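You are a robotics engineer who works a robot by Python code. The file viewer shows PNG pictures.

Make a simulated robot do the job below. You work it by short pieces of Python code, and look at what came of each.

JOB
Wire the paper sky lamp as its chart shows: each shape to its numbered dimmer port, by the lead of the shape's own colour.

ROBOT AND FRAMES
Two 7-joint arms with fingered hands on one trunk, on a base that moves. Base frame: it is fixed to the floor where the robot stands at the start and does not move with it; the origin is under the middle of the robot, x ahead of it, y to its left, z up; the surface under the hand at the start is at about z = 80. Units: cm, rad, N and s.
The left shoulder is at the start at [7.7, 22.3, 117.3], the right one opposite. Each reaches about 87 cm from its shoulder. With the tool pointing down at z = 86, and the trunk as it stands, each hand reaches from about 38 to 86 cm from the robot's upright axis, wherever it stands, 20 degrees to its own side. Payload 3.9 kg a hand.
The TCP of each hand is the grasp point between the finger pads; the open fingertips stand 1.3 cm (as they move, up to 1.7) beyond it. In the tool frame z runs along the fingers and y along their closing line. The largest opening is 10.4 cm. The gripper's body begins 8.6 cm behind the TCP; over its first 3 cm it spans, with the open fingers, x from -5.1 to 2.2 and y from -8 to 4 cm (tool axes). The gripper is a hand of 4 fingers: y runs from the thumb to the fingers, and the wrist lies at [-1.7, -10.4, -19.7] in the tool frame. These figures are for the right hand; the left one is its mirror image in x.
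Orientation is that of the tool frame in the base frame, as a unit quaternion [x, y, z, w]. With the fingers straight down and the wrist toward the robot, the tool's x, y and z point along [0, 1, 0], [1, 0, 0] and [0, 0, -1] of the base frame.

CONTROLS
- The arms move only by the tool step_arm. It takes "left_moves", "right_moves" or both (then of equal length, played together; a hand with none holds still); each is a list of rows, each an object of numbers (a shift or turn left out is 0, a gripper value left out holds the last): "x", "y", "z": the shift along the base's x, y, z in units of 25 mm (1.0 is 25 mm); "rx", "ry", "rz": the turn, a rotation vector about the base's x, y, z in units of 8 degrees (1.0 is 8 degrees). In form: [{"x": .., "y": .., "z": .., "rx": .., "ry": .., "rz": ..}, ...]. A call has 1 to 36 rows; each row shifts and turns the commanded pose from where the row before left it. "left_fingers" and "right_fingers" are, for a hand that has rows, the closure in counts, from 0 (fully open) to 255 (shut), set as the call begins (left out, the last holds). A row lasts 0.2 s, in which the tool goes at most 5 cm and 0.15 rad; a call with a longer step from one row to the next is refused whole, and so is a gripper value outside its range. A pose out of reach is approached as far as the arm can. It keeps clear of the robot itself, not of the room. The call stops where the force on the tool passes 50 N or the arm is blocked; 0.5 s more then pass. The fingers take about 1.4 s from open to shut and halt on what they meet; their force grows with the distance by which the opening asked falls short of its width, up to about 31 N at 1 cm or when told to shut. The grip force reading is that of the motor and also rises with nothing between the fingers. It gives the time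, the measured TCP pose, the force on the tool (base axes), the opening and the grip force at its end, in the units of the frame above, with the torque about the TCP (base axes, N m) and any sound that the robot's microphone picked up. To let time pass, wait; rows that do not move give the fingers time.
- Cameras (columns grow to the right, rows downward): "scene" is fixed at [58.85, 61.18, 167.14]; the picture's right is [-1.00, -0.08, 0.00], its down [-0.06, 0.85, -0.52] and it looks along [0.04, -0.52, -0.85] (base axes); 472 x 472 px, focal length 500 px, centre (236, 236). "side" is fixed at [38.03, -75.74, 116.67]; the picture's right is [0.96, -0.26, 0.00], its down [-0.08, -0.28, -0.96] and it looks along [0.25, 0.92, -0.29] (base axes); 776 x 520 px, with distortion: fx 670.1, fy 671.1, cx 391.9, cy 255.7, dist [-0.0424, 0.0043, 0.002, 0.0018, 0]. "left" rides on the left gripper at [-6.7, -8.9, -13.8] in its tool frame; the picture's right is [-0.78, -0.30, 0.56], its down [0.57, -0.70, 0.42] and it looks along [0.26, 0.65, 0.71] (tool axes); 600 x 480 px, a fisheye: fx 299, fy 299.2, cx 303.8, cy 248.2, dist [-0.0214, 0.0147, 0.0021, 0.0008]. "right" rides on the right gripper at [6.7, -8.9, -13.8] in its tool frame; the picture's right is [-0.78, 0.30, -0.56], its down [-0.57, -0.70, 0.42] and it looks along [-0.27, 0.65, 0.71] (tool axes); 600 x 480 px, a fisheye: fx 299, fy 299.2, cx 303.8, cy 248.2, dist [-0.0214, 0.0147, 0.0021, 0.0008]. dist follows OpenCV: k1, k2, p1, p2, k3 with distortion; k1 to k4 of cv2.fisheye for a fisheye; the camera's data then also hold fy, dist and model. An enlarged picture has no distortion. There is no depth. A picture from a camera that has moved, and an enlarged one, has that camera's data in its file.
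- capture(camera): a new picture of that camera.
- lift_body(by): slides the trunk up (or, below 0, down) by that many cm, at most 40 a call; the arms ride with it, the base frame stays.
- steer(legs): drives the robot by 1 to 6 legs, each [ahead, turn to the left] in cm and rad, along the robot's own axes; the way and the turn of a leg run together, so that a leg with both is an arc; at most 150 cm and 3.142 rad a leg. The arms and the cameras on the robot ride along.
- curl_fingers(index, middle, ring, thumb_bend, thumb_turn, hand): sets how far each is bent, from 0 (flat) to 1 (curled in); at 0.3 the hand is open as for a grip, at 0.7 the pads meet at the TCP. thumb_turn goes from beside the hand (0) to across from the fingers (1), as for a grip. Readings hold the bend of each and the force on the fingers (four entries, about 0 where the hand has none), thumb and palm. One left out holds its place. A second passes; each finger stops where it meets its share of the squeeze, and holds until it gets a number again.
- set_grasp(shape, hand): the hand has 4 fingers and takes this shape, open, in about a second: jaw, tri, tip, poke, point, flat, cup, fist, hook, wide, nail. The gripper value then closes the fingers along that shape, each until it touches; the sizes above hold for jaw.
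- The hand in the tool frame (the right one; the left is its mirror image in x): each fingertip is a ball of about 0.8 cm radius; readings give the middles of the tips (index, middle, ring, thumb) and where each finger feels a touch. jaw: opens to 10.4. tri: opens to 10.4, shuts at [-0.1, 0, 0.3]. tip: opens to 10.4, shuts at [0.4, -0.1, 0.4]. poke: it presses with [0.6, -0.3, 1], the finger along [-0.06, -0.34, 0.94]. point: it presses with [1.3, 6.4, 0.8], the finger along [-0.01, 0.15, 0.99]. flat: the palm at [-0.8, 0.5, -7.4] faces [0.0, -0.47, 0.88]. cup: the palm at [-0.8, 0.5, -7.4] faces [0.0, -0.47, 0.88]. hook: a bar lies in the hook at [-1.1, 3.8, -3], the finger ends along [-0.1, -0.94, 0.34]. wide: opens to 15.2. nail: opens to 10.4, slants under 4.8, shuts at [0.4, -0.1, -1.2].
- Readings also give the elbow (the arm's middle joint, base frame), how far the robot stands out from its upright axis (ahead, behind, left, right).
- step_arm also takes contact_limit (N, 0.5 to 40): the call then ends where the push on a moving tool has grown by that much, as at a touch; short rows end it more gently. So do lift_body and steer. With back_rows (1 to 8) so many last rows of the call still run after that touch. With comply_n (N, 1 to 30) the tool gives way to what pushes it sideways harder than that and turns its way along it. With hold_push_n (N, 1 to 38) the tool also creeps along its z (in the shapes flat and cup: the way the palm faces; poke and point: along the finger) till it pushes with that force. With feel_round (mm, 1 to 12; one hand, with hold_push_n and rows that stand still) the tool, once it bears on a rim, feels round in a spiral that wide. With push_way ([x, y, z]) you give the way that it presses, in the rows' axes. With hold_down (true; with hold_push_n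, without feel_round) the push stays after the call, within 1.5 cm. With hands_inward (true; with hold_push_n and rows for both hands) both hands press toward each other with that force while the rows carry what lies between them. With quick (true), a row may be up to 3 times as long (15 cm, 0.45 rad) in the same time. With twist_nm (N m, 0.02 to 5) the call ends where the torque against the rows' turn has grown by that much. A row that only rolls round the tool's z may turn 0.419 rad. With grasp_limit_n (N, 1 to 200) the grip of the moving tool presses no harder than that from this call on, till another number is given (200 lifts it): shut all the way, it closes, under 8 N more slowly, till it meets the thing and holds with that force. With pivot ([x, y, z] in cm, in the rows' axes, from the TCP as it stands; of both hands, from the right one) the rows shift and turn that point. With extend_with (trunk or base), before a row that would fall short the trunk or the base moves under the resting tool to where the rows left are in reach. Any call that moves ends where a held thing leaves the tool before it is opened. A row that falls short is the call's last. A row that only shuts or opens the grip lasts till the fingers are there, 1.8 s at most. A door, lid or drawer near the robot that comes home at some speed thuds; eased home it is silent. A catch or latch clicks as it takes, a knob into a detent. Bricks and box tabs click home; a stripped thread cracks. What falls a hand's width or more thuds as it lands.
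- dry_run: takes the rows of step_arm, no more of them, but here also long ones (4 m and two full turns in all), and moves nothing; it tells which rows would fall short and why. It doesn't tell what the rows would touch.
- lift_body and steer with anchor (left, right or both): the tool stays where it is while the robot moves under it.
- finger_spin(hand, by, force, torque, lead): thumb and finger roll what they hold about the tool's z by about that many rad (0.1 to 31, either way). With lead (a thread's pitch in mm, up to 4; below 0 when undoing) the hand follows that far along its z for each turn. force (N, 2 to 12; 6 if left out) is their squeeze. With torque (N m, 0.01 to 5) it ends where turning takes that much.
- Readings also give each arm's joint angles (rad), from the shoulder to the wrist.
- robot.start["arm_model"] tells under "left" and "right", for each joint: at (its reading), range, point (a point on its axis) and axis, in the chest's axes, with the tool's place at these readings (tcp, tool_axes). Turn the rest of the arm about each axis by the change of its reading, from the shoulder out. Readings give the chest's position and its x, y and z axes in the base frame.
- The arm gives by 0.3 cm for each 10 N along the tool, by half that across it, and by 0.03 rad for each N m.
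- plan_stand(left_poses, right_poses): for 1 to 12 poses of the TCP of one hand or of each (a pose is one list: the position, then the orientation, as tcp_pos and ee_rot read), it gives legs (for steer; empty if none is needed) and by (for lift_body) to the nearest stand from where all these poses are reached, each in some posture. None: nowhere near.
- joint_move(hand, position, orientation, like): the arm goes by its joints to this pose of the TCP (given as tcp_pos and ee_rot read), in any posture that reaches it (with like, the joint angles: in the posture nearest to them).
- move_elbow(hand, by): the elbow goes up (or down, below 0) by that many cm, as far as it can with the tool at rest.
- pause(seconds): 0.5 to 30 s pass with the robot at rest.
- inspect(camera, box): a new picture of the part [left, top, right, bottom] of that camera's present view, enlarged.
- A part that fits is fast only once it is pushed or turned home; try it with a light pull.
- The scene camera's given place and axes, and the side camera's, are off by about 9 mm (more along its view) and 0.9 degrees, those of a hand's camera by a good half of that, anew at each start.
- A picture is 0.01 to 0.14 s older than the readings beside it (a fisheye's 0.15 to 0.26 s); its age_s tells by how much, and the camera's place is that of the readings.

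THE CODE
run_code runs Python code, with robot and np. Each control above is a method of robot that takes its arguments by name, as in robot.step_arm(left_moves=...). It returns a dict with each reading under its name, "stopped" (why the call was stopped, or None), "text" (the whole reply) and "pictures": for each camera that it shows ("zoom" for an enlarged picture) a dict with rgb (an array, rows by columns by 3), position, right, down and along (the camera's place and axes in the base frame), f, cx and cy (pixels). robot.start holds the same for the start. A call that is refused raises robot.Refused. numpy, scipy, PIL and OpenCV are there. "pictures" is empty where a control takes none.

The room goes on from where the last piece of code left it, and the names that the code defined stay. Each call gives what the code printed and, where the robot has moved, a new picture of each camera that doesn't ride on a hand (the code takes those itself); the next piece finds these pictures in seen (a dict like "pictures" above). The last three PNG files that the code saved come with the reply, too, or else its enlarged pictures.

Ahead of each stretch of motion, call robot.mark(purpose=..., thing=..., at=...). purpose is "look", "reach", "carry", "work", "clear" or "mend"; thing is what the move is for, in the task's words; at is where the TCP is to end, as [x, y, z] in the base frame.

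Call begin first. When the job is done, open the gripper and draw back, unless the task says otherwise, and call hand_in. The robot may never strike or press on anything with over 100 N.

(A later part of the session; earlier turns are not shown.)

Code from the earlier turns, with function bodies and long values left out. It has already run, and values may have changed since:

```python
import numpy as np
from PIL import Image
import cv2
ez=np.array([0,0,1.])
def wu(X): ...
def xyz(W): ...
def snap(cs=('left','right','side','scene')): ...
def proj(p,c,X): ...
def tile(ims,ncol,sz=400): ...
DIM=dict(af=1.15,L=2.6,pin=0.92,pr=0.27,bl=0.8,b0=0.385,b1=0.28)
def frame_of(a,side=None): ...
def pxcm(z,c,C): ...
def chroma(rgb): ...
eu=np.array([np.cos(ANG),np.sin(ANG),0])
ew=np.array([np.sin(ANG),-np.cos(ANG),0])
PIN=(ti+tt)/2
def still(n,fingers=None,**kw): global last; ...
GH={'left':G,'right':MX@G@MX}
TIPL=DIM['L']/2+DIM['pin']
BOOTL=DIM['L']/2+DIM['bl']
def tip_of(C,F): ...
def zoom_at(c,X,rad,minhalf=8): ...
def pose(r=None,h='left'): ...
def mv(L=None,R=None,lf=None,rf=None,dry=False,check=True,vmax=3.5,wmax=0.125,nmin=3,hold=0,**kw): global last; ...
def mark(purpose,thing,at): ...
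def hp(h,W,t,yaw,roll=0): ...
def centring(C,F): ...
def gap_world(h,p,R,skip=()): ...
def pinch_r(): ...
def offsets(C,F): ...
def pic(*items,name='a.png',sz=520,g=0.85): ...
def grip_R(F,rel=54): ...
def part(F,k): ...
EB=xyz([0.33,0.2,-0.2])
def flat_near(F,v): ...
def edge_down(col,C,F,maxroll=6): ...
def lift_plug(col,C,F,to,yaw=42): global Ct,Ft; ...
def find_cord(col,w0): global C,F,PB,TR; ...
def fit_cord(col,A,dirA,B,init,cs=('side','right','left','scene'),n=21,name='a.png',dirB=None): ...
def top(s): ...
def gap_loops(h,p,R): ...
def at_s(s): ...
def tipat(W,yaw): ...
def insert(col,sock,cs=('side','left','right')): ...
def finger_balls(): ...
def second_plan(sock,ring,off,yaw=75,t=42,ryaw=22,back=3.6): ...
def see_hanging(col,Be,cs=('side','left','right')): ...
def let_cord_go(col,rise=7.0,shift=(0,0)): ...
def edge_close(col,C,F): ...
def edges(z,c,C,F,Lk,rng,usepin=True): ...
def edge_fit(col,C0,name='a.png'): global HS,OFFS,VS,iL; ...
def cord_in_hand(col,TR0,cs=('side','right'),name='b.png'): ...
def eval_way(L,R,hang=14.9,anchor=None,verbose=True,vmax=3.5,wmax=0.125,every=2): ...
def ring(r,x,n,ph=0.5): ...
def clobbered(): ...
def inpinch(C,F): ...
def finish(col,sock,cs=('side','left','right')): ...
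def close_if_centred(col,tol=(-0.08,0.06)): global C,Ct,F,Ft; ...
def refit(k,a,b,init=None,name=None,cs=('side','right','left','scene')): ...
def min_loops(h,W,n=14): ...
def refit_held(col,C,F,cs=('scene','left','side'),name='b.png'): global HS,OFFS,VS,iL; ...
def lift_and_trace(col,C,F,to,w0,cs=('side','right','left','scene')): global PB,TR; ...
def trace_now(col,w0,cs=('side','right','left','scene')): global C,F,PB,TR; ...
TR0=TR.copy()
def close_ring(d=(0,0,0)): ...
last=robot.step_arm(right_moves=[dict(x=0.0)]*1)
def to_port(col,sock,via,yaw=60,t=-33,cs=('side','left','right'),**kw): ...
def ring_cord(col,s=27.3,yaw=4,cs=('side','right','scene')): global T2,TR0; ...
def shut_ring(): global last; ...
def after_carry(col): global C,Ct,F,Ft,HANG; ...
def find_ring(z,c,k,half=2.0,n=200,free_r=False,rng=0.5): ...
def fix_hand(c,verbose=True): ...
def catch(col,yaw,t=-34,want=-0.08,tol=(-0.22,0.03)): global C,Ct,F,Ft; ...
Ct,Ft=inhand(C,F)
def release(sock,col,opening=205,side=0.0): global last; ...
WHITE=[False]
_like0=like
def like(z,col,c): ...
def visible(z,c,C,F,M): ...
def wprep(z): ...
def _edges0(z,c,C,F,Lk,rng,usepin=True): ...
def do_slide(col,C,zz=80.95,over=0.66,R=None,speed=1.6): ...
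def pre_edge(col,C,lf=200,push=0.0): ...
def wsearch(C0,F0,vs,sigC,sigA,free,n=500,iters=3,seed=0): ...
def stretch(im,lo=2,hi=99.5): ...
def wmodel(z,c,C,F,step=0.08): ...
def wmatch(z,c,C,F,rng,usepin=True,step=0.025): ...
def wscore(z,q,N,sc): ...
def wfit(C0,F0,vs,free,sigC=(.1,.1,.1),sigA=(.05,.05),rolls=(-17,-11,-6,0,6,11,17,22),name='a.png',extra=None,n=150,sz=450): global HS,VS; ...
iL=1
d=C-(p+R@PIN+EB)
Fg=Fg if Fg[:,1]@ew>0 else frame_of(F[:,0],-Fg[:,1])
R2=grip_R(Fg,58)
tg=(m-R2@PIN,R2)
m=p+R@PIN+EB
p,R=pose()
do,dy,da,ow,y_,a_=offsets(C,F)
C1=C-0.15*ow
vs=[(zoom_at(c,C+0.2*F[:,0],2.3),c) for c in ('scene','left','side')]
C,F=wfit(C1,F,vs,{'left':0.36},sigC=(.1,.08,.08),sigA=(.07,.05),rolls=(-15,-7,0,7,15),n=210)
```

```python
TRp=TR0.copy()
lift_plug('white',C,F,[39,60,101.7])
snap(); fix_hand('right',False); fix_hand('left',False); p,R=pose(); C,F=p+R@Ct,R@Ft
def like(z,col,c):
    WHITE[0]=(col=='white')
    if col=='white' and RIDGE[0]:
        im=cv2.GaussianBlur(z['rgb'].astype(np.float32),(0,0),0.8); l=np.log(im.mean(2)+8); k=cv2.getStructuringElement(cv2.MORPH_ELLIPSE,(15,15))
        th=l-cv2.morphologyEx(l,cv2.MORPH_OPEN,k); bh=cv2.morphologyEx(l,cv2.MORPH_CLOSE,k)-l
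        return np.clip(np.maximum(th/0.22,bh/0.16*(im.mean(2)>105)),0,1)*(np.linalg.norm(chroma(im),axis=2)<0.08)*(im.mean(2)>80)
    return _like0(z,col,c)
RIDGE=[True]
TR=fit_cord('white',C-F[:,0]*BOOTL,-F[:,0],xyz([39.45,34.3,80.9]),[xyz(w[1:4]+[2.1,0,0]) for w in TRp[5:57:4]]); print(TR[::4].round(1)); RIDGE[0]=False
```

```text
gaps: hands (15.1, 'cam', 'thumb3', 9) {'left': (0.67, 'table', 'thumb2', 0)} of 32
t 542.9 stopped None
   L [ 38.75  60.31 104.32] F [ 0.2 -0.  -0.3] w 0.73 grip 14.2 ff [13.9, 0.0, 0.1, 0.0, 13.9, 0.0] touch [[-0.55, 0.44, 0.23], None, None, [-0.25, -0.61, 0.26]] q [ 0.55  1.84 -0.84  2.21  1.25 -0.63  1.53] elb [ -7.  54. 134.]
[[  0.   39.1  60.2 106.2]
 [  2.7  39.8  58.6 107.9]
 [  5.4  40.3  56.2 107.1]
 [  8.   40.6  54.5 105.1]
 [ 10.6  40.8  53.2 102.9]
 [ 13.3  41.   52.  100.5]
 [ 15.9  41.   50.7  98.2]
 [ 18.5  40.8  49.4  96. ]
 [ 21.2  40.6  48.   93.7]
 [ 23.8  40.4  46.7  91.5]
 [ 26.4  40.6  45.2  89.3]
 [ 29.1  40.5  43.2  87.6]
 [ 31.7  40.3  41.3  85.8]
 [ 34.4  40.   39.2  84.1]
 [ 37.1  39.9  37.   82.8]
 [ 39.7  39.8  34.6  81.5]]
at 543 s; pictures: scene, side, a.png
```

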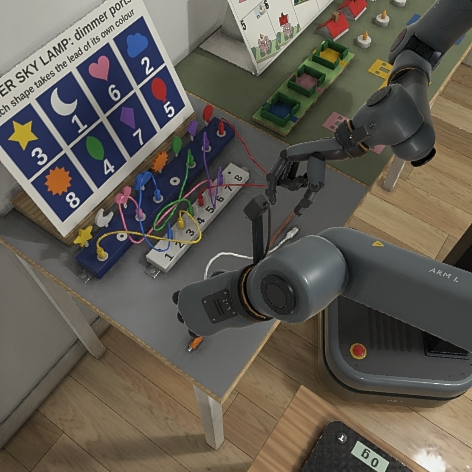

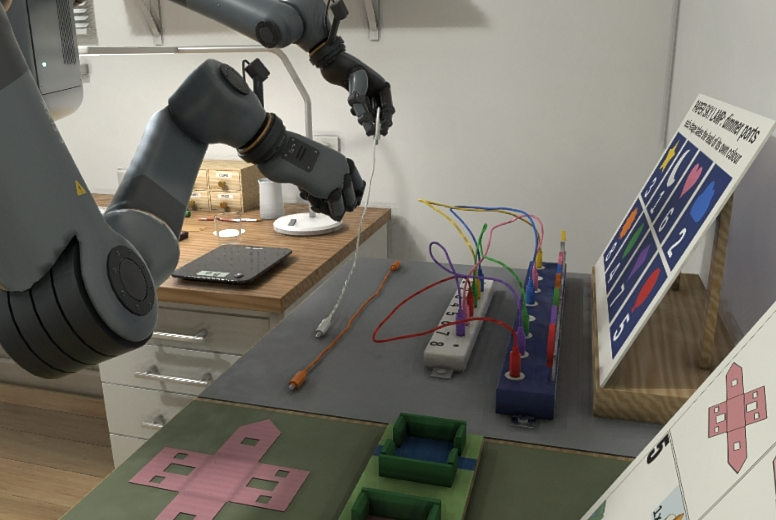

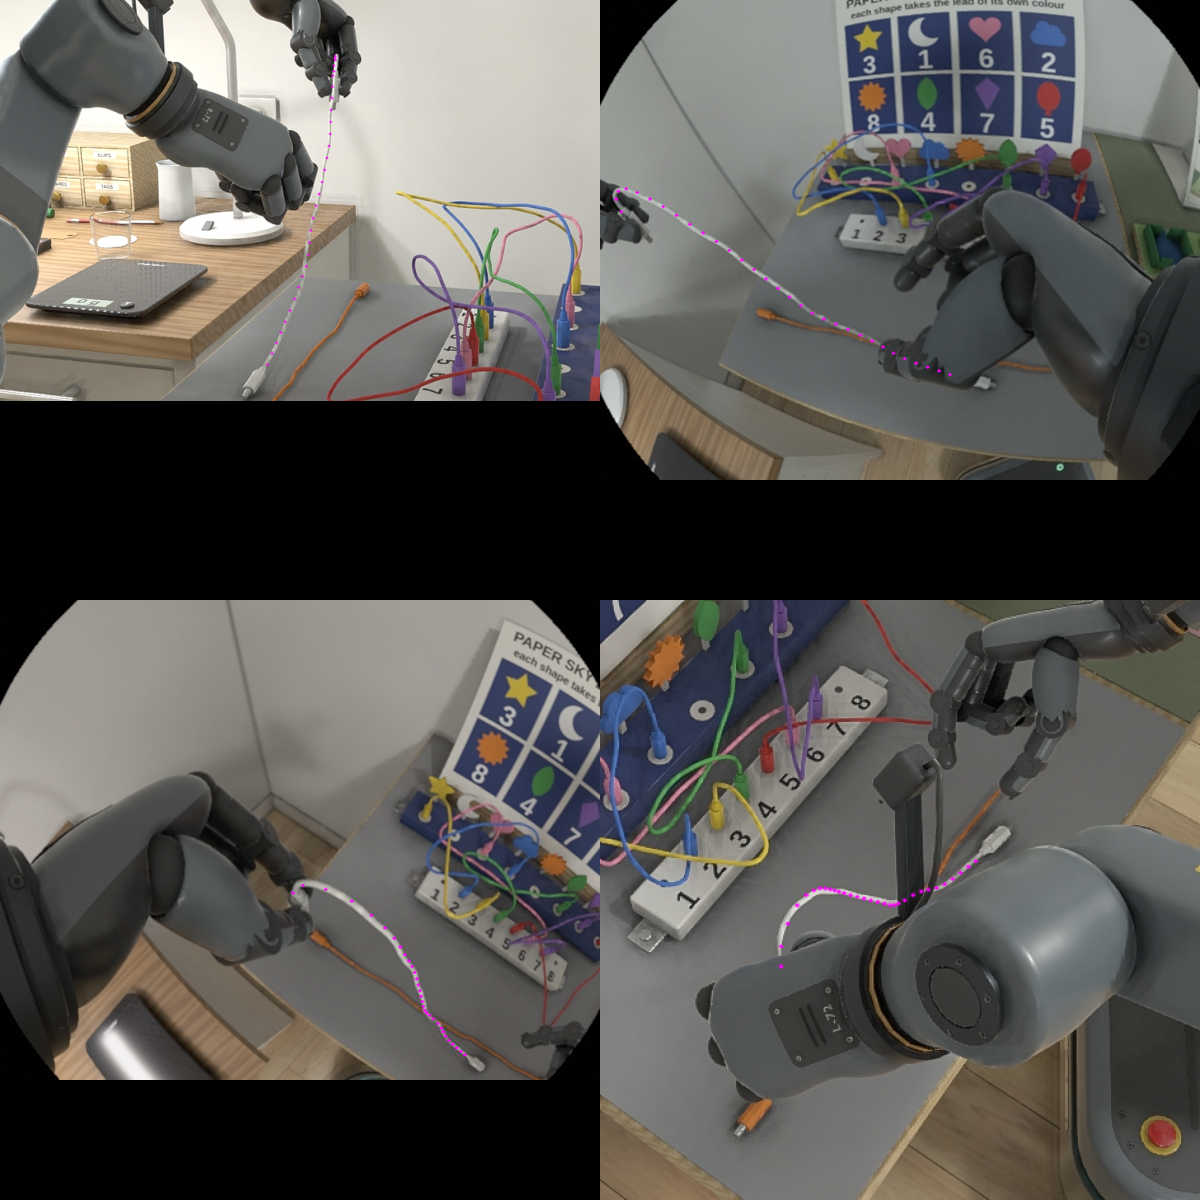

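```python
RIDGE[0]=True
l_=ring_cord('white',s=27.8,yaw=5); print(l_); RIDGE[0]=False
```

```text
[40.85  44.224 88.34 ] (5.34, 'table', 'ring1') [0.33 2.  ] (6.7, 'purple', 'index1', 16, 9)
   gaps: hands (15.8, 'thumb1', 'cam', 11) {'right': (5.34, 'table', 'ring1', 11)} of 12
t 545.0 stopped None
   R [40.88 45.51 86.74] F [-0.3  0.  -0.4] w 3.36 grip 0.1 ff [0.0, 0.1, 0.0, 0.0, 0.0, 0.1] touch None q [ 0.38  0.04 -1.24  1.49 -0.46 -1.22  2.5 ] elb [ 35.  -3. 100.]
   s 25.8 [0.97 1.54 0.85] [42.3  47.45 86.89]
   s 26.5 [0.3  1.53 0.95] [42.32 47.06 86.33]
   s 27.1 [-0.37  1.44  0.95] [42.27 46.6  85.84]
   s 27.8 [-1.01  1.26  0.83] [42.14 46.08 85.45]
   s 28.5 [-1.57  1.01  0.6 ] [41.93 45.5  85.2 ]
[0.298 1.527 0.949]
at 545 s; pictures: scene, side, b.png
```

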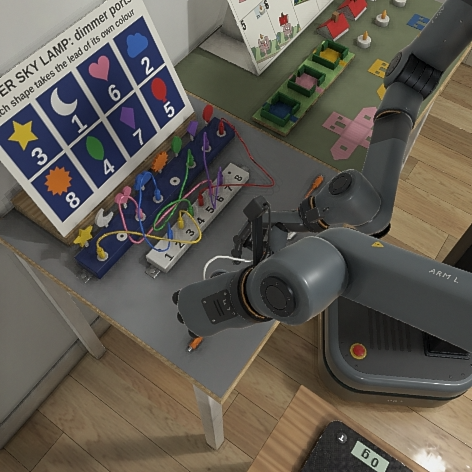

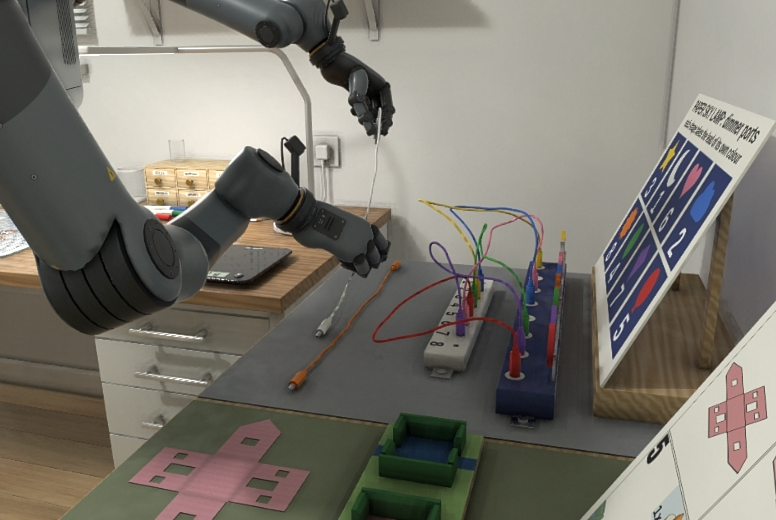

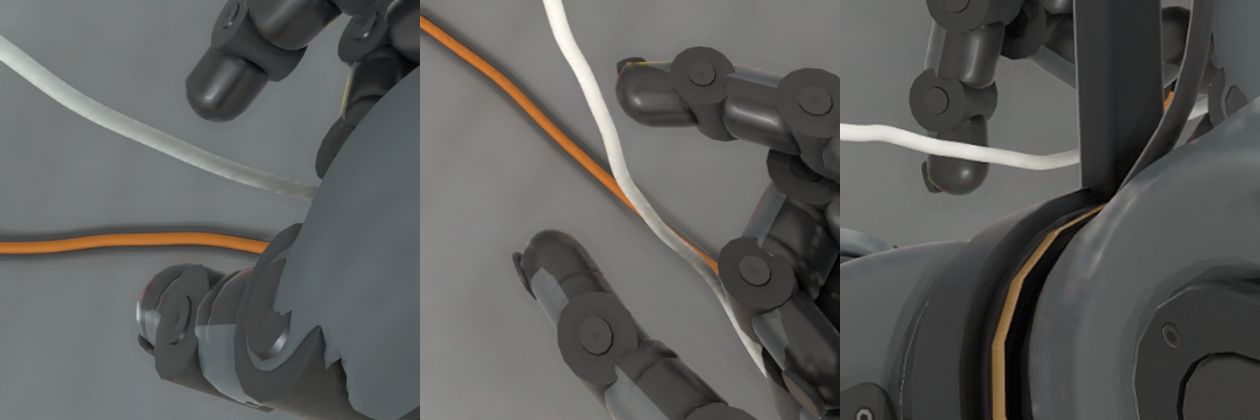

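```python
def poly_in_ring(polys,rads={'right':4,'left':4,'scene':5},sz=420):
    pr,Rr=pose(None,'right'); Rg=Rr@GH['right']; m=pinch_r()
    for x in (1.5,0.75,0,-0.75):
        g=np.stack(np.meshgrid([x],np.arange(-2.5,2.51,.05),np.arange(-4,3.01,.05),indexing='ij'),-1).reshape(-1,3); X=m+g@Rg.T; tot=0; parts=[]
        for c,pl in polys.items():
            z=zoom_at(c,m,rads[c]); k=max(z['rgb'].shape[:2])/sz; pl=np.array(pl,float)*k
            t=np.r_[0,np.cumsum(np.linalg.norm(np.diff(pl,axis=0),axis=1))]; Q=np.stack([np.interp(np.linspace(0,t[-1],200),t,pl[:,j]) for j in (0,1)],1)
            d=np.linalg.norm(proj(z,c,X)[:,None]-Q[None],axis=2).min(1)/pxcm(z,c,m); tot=tot+d**2; parts.append(d)
        i=tot.argmin(); print(x,g[i].round(2),[round(float(d[i]),2) for d in parts],'within 0.15:',g[tot<tot[i]+0.0225][:,2].min().round(1),g[tot<tot[i]+0.0225][:,2].max().round(1))
poly_in_ring({'right':[(0,45),(50,88),(100,118),(160,143),(220,168),(310,190)],'left':[(x-420,y) for x,y in [(553,0),(570,50),(598,105),(615,165),(640,215),(690,255),(720,285)]],'scene':[(x-840,y) for x,y in [(840,133),(880,132),(920,143),(960,152),(1010,160),(1040,163),(1080,157),(1205,108)]]})
```

```text
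1.5 [ 1.5  -0.45 -2.  ] [0.03, 0.04, 0.03] within 0.15: -2.3 -1.8
0.75 [ 0.75 -0.4  -1.85] [0.04, 0.03, 0.02] within 0.15: -2.2 -1.7
0 [ 0.   -0.35 -1.8 ] [0.07, 0.03, 0.05] within 0.15: -2.1 -1.5
-0.75 [-0.75 -0.25 -1.65] [0.09, 0.06, 0.05] within 0.15: -2.0 -1.4
at 545 s; pictures: 5845_zoom.png, 5846_zoom.png, 5847_zoom.png
```

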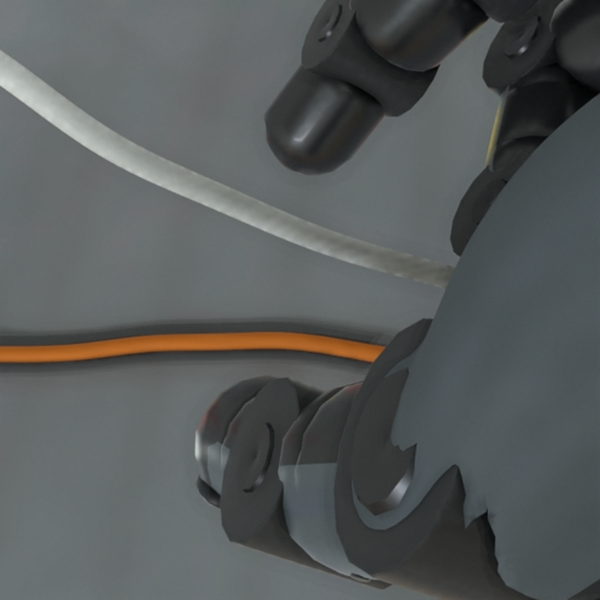

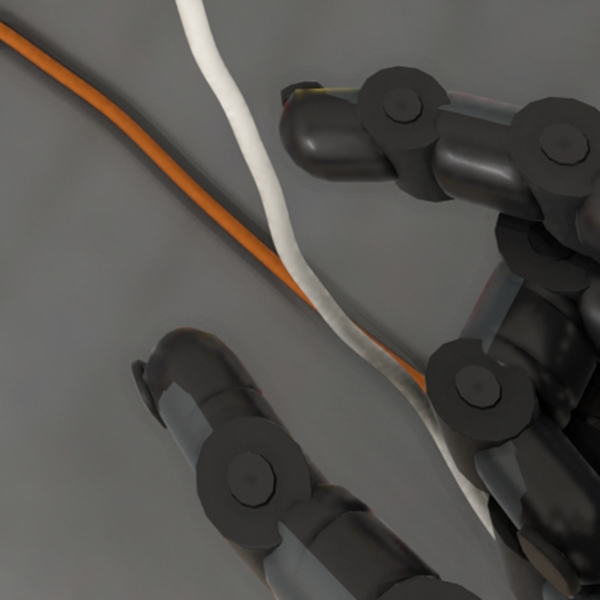

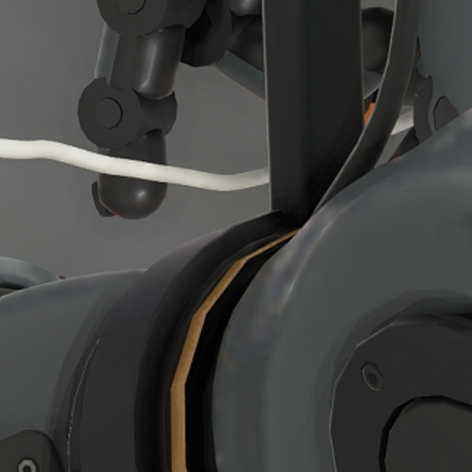

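```python
shut_ring()
snap(); fix_hand('left',False); fix_hand('right',False)
refit('yellow','D3','L1'); refit('blue','D2','L4')
refit('pink','D6','L3',[[58.8,35.3,88.3],[59.6,39,89],[60.2,44,89.5],[60.3,50,91],[60.5,54,92.5],[64,53.5,94],[67.3,50.5,93.5],[67.8,48,90.5]],name='b.png')
refit('green','D4','L6',[[58.4,41.5,88.4],[58.5,44,92],[58.8,47,94],[59,49.5,93],[59,47,90.5],[59.5,43,89.5],[61.5,39,90],[64,35,90.5],[66,31.5,89]],name='c.png')
```

```text
t 548.2 stopped None
   R [40.88 45.48 86.73] F [-0.2 -0.1 -0.1] w 0.0 grip 3.3 ff [0.1, 0.0, 0.1, 0.1, 0.0, 0.1] touch None q [ 0.38  0.05 -1.24  1.49 -0.46 -1.22  2.5 ] elb [ 35.  -3. 100.]
   tips apart 1.34
yellow [[58.6, 44.2, 85.7], [57.4, 44.7, 89.4], [55.0, 45.7, 92.4], [52.0, 47.2, 94.4], [49.0, 49.7, 95.0], [51.5, 52.2, 94.0], [55.2, 53.3, 93.3], [59.0, 54.5, 92.8], [62.7, 55.6, 91.8], [65.7, 57.2, 89.7], [66.7, 58.9, 86.3]]
blue [[58.7, 47.6, 85.6], [57.7, 48.1, 89.4], [55.4, 50.1, 91.9], [53.1, 53.1, 92.8], [55.2, 55.4, 93.2], [58.8, 53.9, 93.4], [62.0, 51.5, 93.9], [64.2, 48.3, 94.6], [65.9, 45.0, 93.5], [66.7, 43.0, 90.2], [66.4, 41.8, 86.4]]
pink [[58.6, 33.9, 85.6], [58.9, 36.6, 88.4], [59.2, 40.5, 88.8], [59.7, 44.6, 89.0], [59.6, 48.5, 89.3], [59.2, 52.5, 89.7], [60.8, 55.3, 90.8], [63.9, 53.5, 92.5], [66.4, 50.6, 92.8], [67.0, 48.1, 90.0], [66.6, 47.5, 86.2]]
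green [[58.6, 40.8, 85.6], [58.5, 42.1, 89.3], [58.8, 45.2, 91.6], [58.9, 49.1, 92.2], [58.2, 50.7, 89.8], [58.7, 47.0, 88.8], [59.4, 43.1, 89.1], [60.9, 39.5, 89.8], [62.5, 36.0, 90.6], [64.8, 32.9, 89.8], [66.5, 30.6, 87.0]]
at 561 s; pictures: scene, side, a.png, b.png, c.png
```

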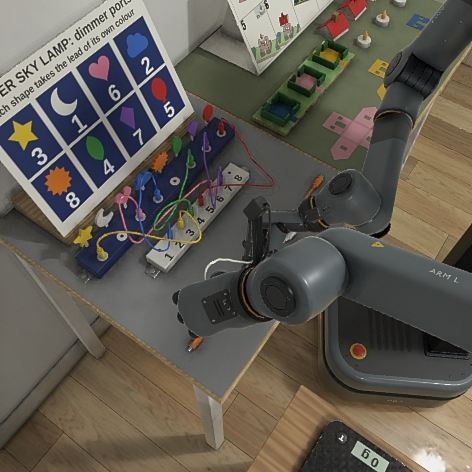

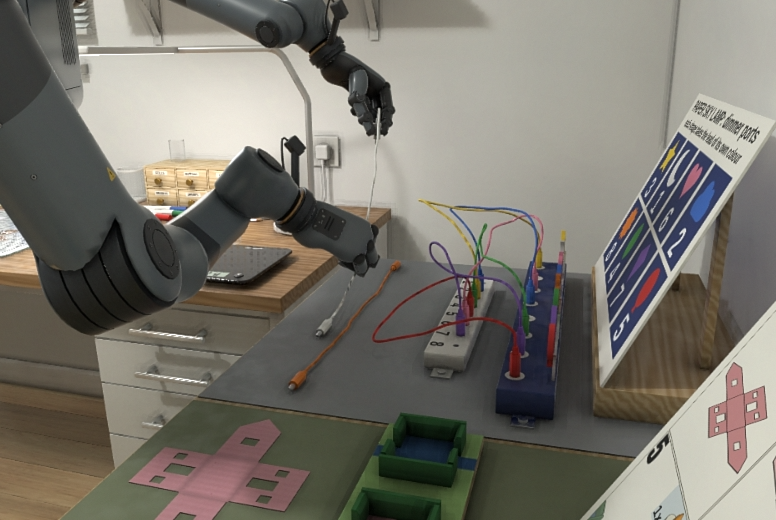

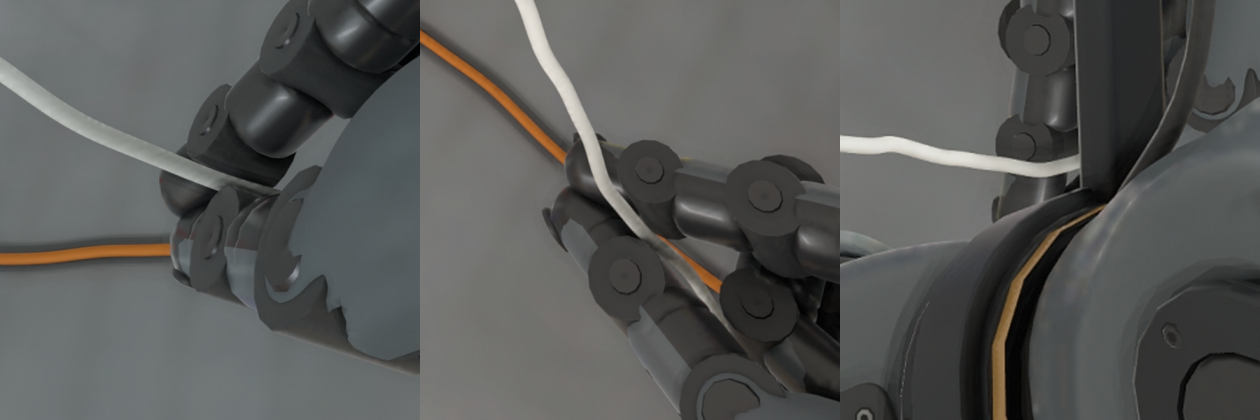

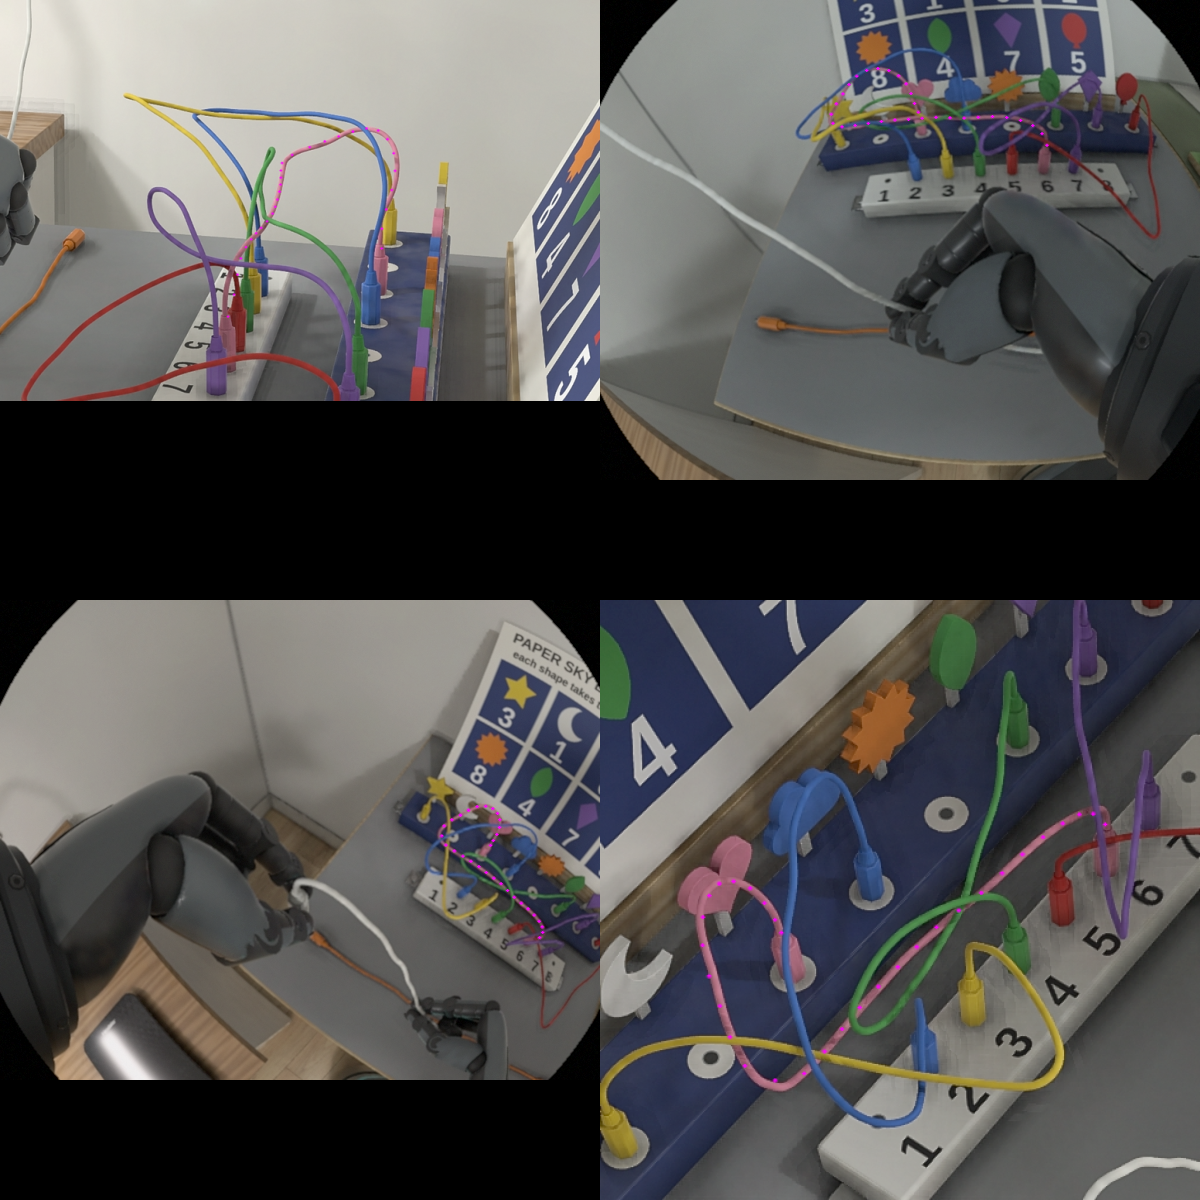

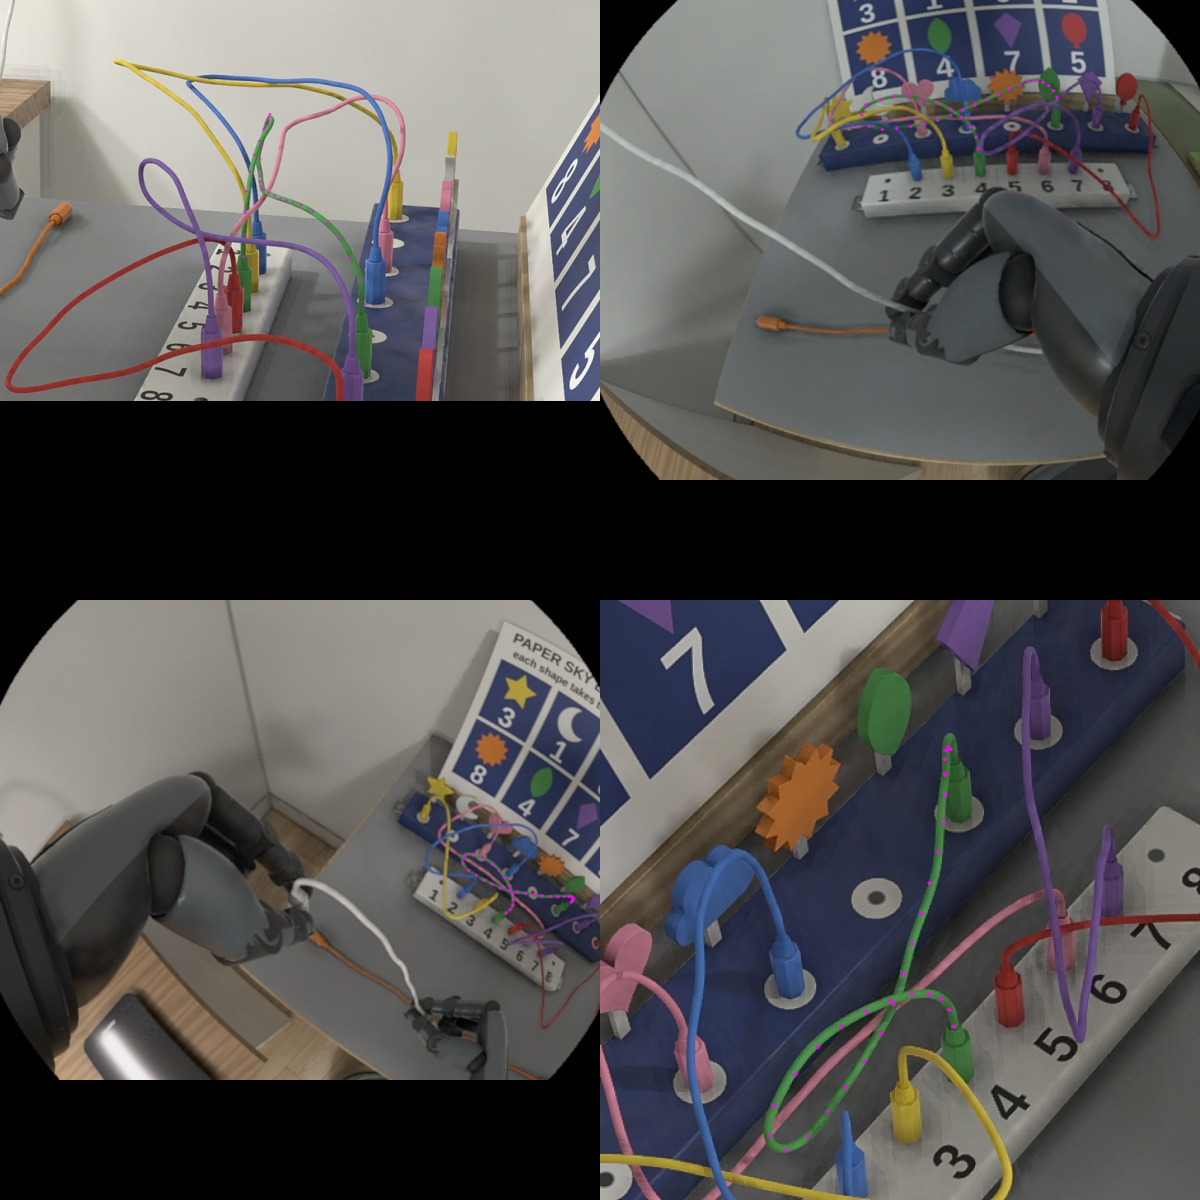

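```python
wl=[tipat([39.2,60.3,101.5],43)+(3,),tipat([39.8,61,100.8],47)+(3,),tipat([42.5,61.8,99],55)+(3,),tipat([49,61.5,97],64)+(3.3,),tipat([59,58.5,96.3],72)+(3.5,),tipat([69.3,53.8,95.3],76)+(3.8,)]
wr=[hp('right',[41.2,41.3,94.5],46,8)+(3,),hp('right',[42,39.2,105],44,15)+(3,),hp('right',[44.8,43.5,114.5],42,20)+(3,),hp('right',[51,52,120.8],42,24)+(3.3,),hp('right',[60.3,56,122.0],43,25)+(3.5,),hp('right',[70,53.2,121.3],43,25)+(3.8,)]
o=eval_way(wl,wr,hang=15,every=1); print(o.min(0).round(1),mv(L=wl,R=wr,dry=True))
```

```text
0 [ 39.   60.2 106.1] [40.9 45.6 87.5] strand 23.7 hands 16.2 | B-L 23.8 thumb3 | strand-L 1.4 thumb3 | B-loop (11.7, 'purple') | L (15.5, 'yellow', 'index3') R 6.9
1 [ 39.1  60.2 106. ] [41.  44.5 89.3] strand 23.0 hands 16.9 | B-L 23.1 thumb3 | strand-L 1.5 thumb3 | B-loop (10.8, 'purple') | L (15.5, 'yellow', 'index3') R 6.8
2 [ 39.1  60.2 105.9] [41.1 43.  91.9] strand 22.3 hands 18.2 | B-L 22.4 thumb3 | strand-L 1.8 thumb3 | B-loop (10.1, 'purple') | L (15.4, 'yellow', 'index3') R 7.3
3 [ 39.2  60.3 105.8] [41.2 41.6 94.6] strand 21.9 hands 18.3 | B-L 21.9 thumb3 | strand-L 2.1 thumb3 | B-loop (10.0, 'purple') | L (15.4, 'yellow', 'index3') R 8.6
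4 [ 39.4  60.5 105.6] [41.4 40.7 97.8] strand 21.4 hands 17.9 | B-L 21.2 thumb3 | strand-L 2.5 thumb3 | B-loop (9.8, 'purple') | L (15.3, 'yellow', 'index3') R 9.8
5 [ 39.6  60.7 105.4] [ 41.7  40.  101.2] strand 21.2 hands 17.9 | B-L 20.9 thumb3 | strand-L 2.9 thumb3 | B-loop (9.6, 'purple') | L (15.3, 'yellow', 'index3') R 11.4
6 [ 39.9  61.  105.1] [ 42.   39.7 104.6] strand 21.4 hands 18.1 | B-L 20.9 thumb3 | strand-L 3.1 thumb2 | B-loop (9.3, 'purple') | L (15.0, 'yellow', 'thumb3') R 13.4
7 [ 40.6  61.2 104.6] [ 42.8  40.5 107.8] strand 21.1 hands 17.8 | B-L 20.3 thumb3 | strand-L 3.1 thumb2 | B-loop (8.4, 'purple') | L (14.4, 'yellow', 'thumb3') R 15.0
8 [ 41.5  61.5 104. ] [ 43.7  41.9 110.9] strand 20.9 hands 15.1 | B-L 18.8 cam | strand-L 3.0 thumb1 | B-loop (7.9, 'purple') | L (13.7, 'yellow', 'thumb3') R 16.8
9 [ 42.5  61.7 103.4] [ 44.7  43.5 113.8] strand 21.1 hands 12.2 | B-L 15.8 cam | strand-L 2.7 thumb1 | B-loop (7.5, 'yellow') | L (12.9, 'yellow', 'thumb3') R 18.8
10 [ 44.1  61.7 102.8] [ 46.3  45.6 116.1] strand 21.0 hands 9.3 | B-L 12.6 cam | strand-L 2.5 thumb1 | B-loop (6.2, 'yellow') | L (11.7, 'yellow', 'thumb3') R 20.4
11 [ 46.   61.6 102.2] [ 48.1  48.1 118. ] strand 20.9 hands 6.3 | B-L 9.4 cam | strand-L 2.4 thumb1 | B-loop (6.0, 'yellow') | L (10.5, 'yellow', 'thumb3') R 22.0
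12 [ 48.   61.5 101.7] [ 50.   50.6 119.8] strand 21.2 hands 4.1 | B-L 6.5 cam | strand-L 2.4 thumb1 | B-loop (7.4, 'yellow') | L (9.3, 'blue', 'thumb3') R 23.7
13 [ 50.3  61.1 101.3] [ 52.2  52.4 120.9] strand 21.5 hands 2.8 | B-L 4.5 cam | strand-L 1.7 cam | B-loop (9.3, 'yellow') | L (7.6, 'blue', 'thumb3') R 25.0
14 [ 53.1  60.3 101. ] [ 54.7  53.7 121.4] strand 21.5 hands 2.2 | B-L 2.9 cam | strand-L 1.2 cam | B-loop (10.7, 'yellow') | L (6.1, 'blue', 'thumb3') R 25.9
15 [ 55.9  59.4 100.8] [ 57.3  54.8 121.7] strand 21.4 hands 2.3 | B-L 1.8 cam | strand-L 1.5 cam | B-loop (10.8, 'blue') | L (5.4, 'blue', 'thumb3') R 26.4
16 [ 58.6  58.5 100.6] [ 59.9  55.6 122. ] strand 21.6 hands 3.1 | B-L 1.5 cam | strand-L 2.4 cam | B-loop (10.9, 'blue') | L (5.2, 'blue', 'thumb3') R 26.4
17 [ 61.3  57.4 100.4] [ 62.4  55.4 121.9] strand 21.7 hands 3.6 | B-L 1.6 cam | strand-L 2.8 cam | B-loop (10.9, 'blue') | L (4.8, 'blue', 'thumb3') R 26.4
18 [ 64.   56.2 100.1] [ 64.9  54.7 121.8] strand 21.7 hands 3.9 | B-L 1.7 cam | strand-L 2.9 thumb1 | B-loop (10.9, 'blue') | L (4.8, 'blue', 'thumb3') R 26.4
19 [66.6 55.  99.9] [ 67.4  54.  121.6] strand 21.7 hands 4.2 | B-L 1.9 cam | strand-L 2.9 palmI | B-loop (11.2, 'blue') | L (4.3, 'pink', 'thumb3') R 26.5
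20 [68.5 54.2 99.7] [ 69.2  53.5 121.5] strand 21.8 hands 4.2 | B-L 2.0 cam | strand-L 2.8 palmI | B-loop (11.7, 'blue') | L (4.5, 'pink', 'thumb3') R 26.5
21 [69.3 53.8 99.6] [ 70.   53.2 121.4] strand 21.8 hands 4.2 | B-L 2.1 cam | strand-L 2.8 palmI | B-loop (11.9, 'blue') | L (4.8, 'pink', 'thumb3') R 26.5
22 rows; every row is in reach

[20.9  2.2  1.5  1.2  6.   4.3  6.8] True
at 563 s; pictures: scene, side
```

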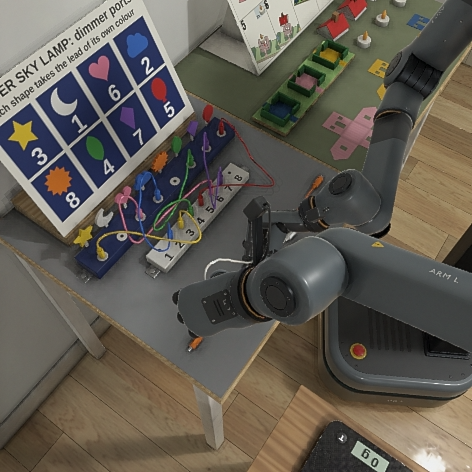

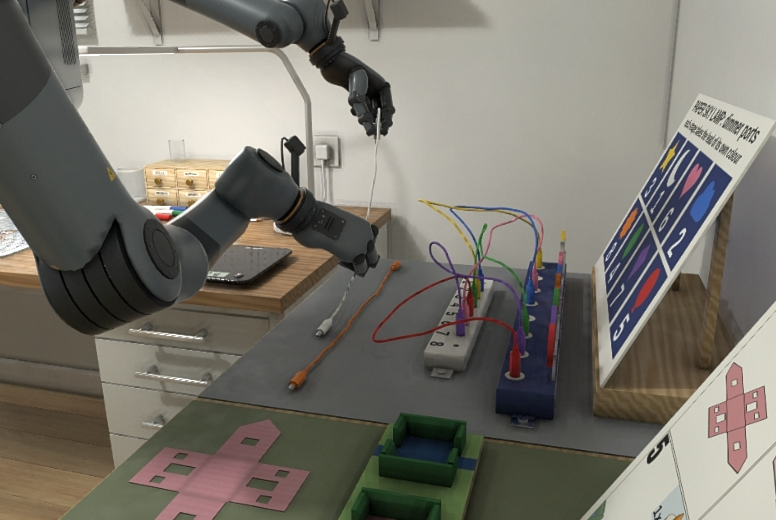

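```python
print(len(wl),len(wr))
for a,b in zip(wl,wr):
    print(np.round(wu(a[0]),1),np.round(wu(b[0]),1))
```

```text
6 6
[ 39.   60.5 104.1] [41.2 40.8 94.6]
[ 39.5  61.1 103.4] [ 42.1  38.7 105.1]
[ 42.2  61.9 101.6] [ 44.9  43.  114.6]
[48.7 61.6 99.6] [ 51.1  51.5 120.9]
[58.7 58.5 98.9] [ 60.4  55.5 122.1]
[69.  53.8 97.9] [ 70.1  52.7 121.4]
at 563 s; pictures: none, as the robot has not moved
```

```python
mark('carry','white lead',wl[-1][0]); mv(L=wl,R=wr,hold=3)
snap(); print(fix_hand('right',False), fix_hand('left',False))
p,R=pose(); C=p+R@Ct; F=R@Ft
X=(pinch_r()+C)/2; pic(('side',X,22),('scene',X,22),name='a.png',sz=560)
print(wu(tip_of(C,F)), wu(pinch_r()))
print(last['right_mean force'], last['left_mean force'])
```

```text
t 568.6 stopped None
   L [69.02 53.76 97.87] F [ 0.3 -0.1 -0.4] w 0.81 grip 13.6 ff [13.4, 0.0, 0.1, 0.0, 13.4, 0.1] touch [[-0.61, 0.38, 0.29], None, None, [-0.28, -0.56, 0.31]] q [ 1.1   0.57 -1.13  1.22  0.65 -1.25  2.23] elb [ 23.  49. 118.]
   R [ 70.23  52.85 121.48] F [-0.1 -0.2  0.2] w 0.0 grip 2.8 ff [0.1, 0.0, 0.0, 0.1, 0.0, 0.0] touch None q [ 1.39  0.25 -0.71  1.01  0.79 -1.15  1.5 ] elb [ 51.   7. 124.]
5 3
[69.297 53.772 95.313] [ 70.037  53.348 121.459]
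[-0.2, -0.09, 0.23] [0.2, -0.21, -0.37]
at 570 s; pictures: scene, side, a.png
```

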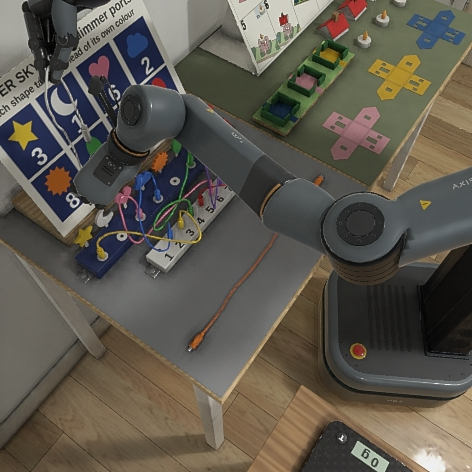

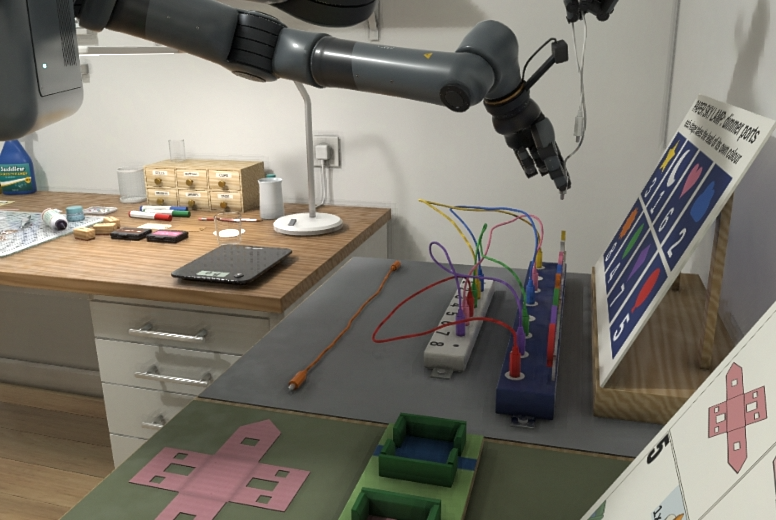

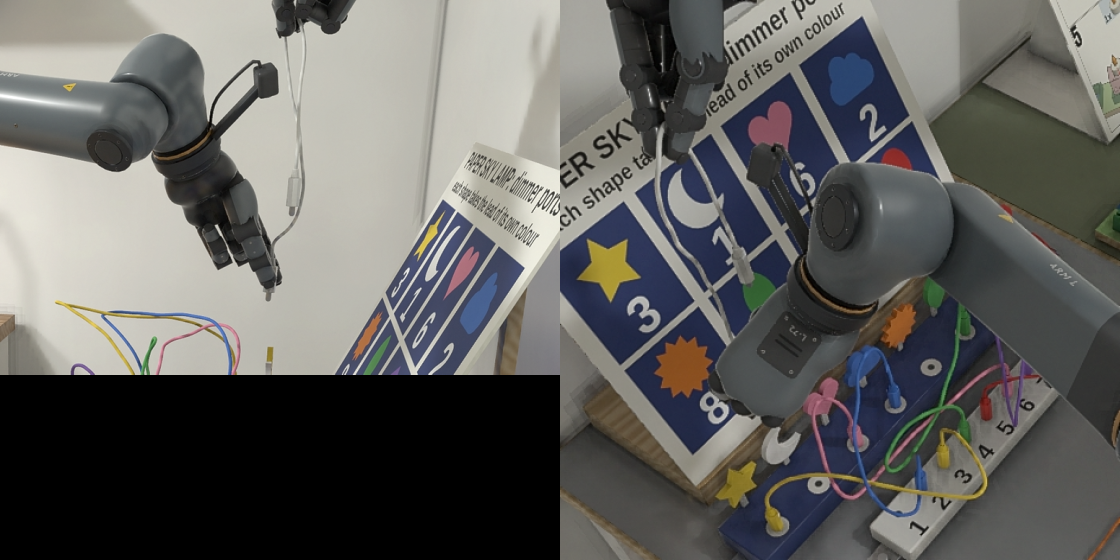

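```python
p,R=pose(); C=p+R@Ct; F=R@Ft
vs=[(zoom_at(c,C,2.3),c) for c in ('side','left','right')]; vs=[v for v in vs if v[0] is not None]
C1,F1=wfit(C,F,vs,{'left':0.14,'right':0.2},sigC=(.2,.2,.2),sigA=(.1,.1),rolls=(-11,-6,0,6,11),name='b.png')
print(wu(C1-C), np.round(inpinch(C1,F1),2))
```

```text
   rolls [(-11, 0.81), (-6, 0.84), (0, 0.82), (6, 0.92), (11, 0.86)]
   search 2.31 [69.61 53.69 97.66] [ 0.02 -0.15 -0.99] [('side', 76, 0.81, [0.03, 0.0]), ('left', 60, 0.69, [0.11, 0.06]), ('right', 63, 0.82, [0.15, -0.05])]
plug [69.634 53.684 97.641] axis [ 0.022 -0.095 -0.995] [('side', 68, 0.023, 0.02), ('left', 49, 0.03, 0.06), ('right', 51, 0.021, 0.12)]
[ 0.318 -0.079  0.108] [-0.18  0.18  0.05]
at 570 s; pictures: b.png
```

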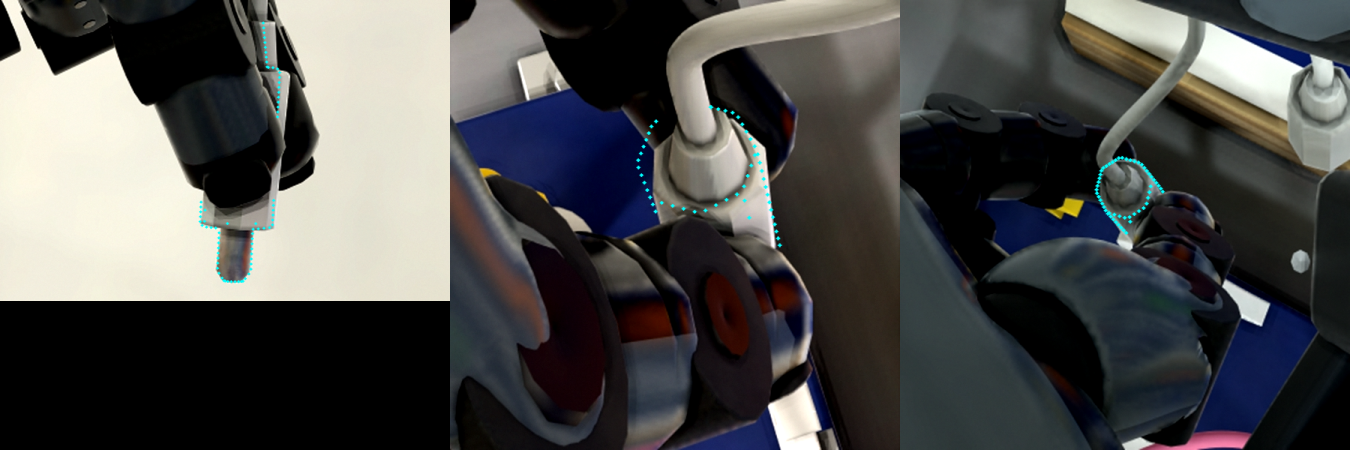

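```python
print(DIM, TIPL, BOOTL)
ims=[stretch(z['rgb'],12) for z,c in vs]
Image.fromarray(tile(ims,3,500)).save('a.png')
```

```text
{'af': 1.11, 'L': 2.6, 'pin': 0.92, 'pr': 0.27, 'bl': 0.8, 'b0': 0.385, 'b1': 0.28} 2.22 2.1
at 570 s; pictures: a.png
```

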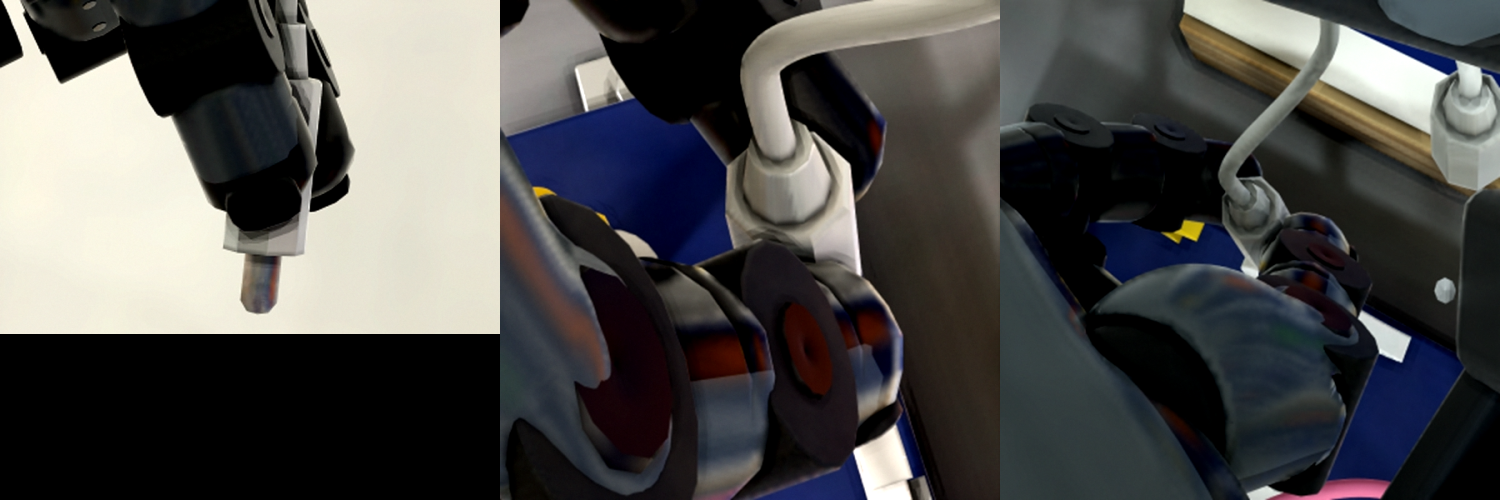

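```python
C2,F2=wfit(C1,F1,vs,{'left':0.36,'right':0.3},sigC=(.06,.2,.06),sigA=(.04,.08),rolls=(-11,-6,0,6,11),name='b.png',n=210)
print(wu(C2-C), np.round(inpinch(C2,F2),2), [wu(o).round(2) for o in OFFS]); centring(C2,F2)
```

```text
rolls [(-11, 2.18), (-6, 2.13), (0, 2.17), (6, 2.06), (11, 2.1)]
   search 2.6 [69.7  53.6  97.64] [-0.03 -0.15 -0.99] [('side', 89, 0.91, [0.0, 0.0]), ('left', 57, 0.87, [0.04, 0.09]), ('right', 60, 0.86, [0.05, -0.0])]
plug [69.71  53.599 97.652] axis [-0.037 -0.092 -0.995] [('side', 95, 0.007, 0.0), ('left', 48, 0.009, 0.06), ('right', 55, 0.009, 0.13)]
[ 0.395 -0.164  0.119] [-0.14  0.05  0.1 ] [array([ 0.,  0., -0.]), array([-0.01, -0.03, -0.05]), array([-0.04, -0.02,  0.13])]
   plug from pinch: outward -0.14, toward index 0.08, down 0.05; skew 0.7 tilt 59.1 | bias [ 0.3  -0.17 -0.02]
at 570 s; pictures: b.png
```

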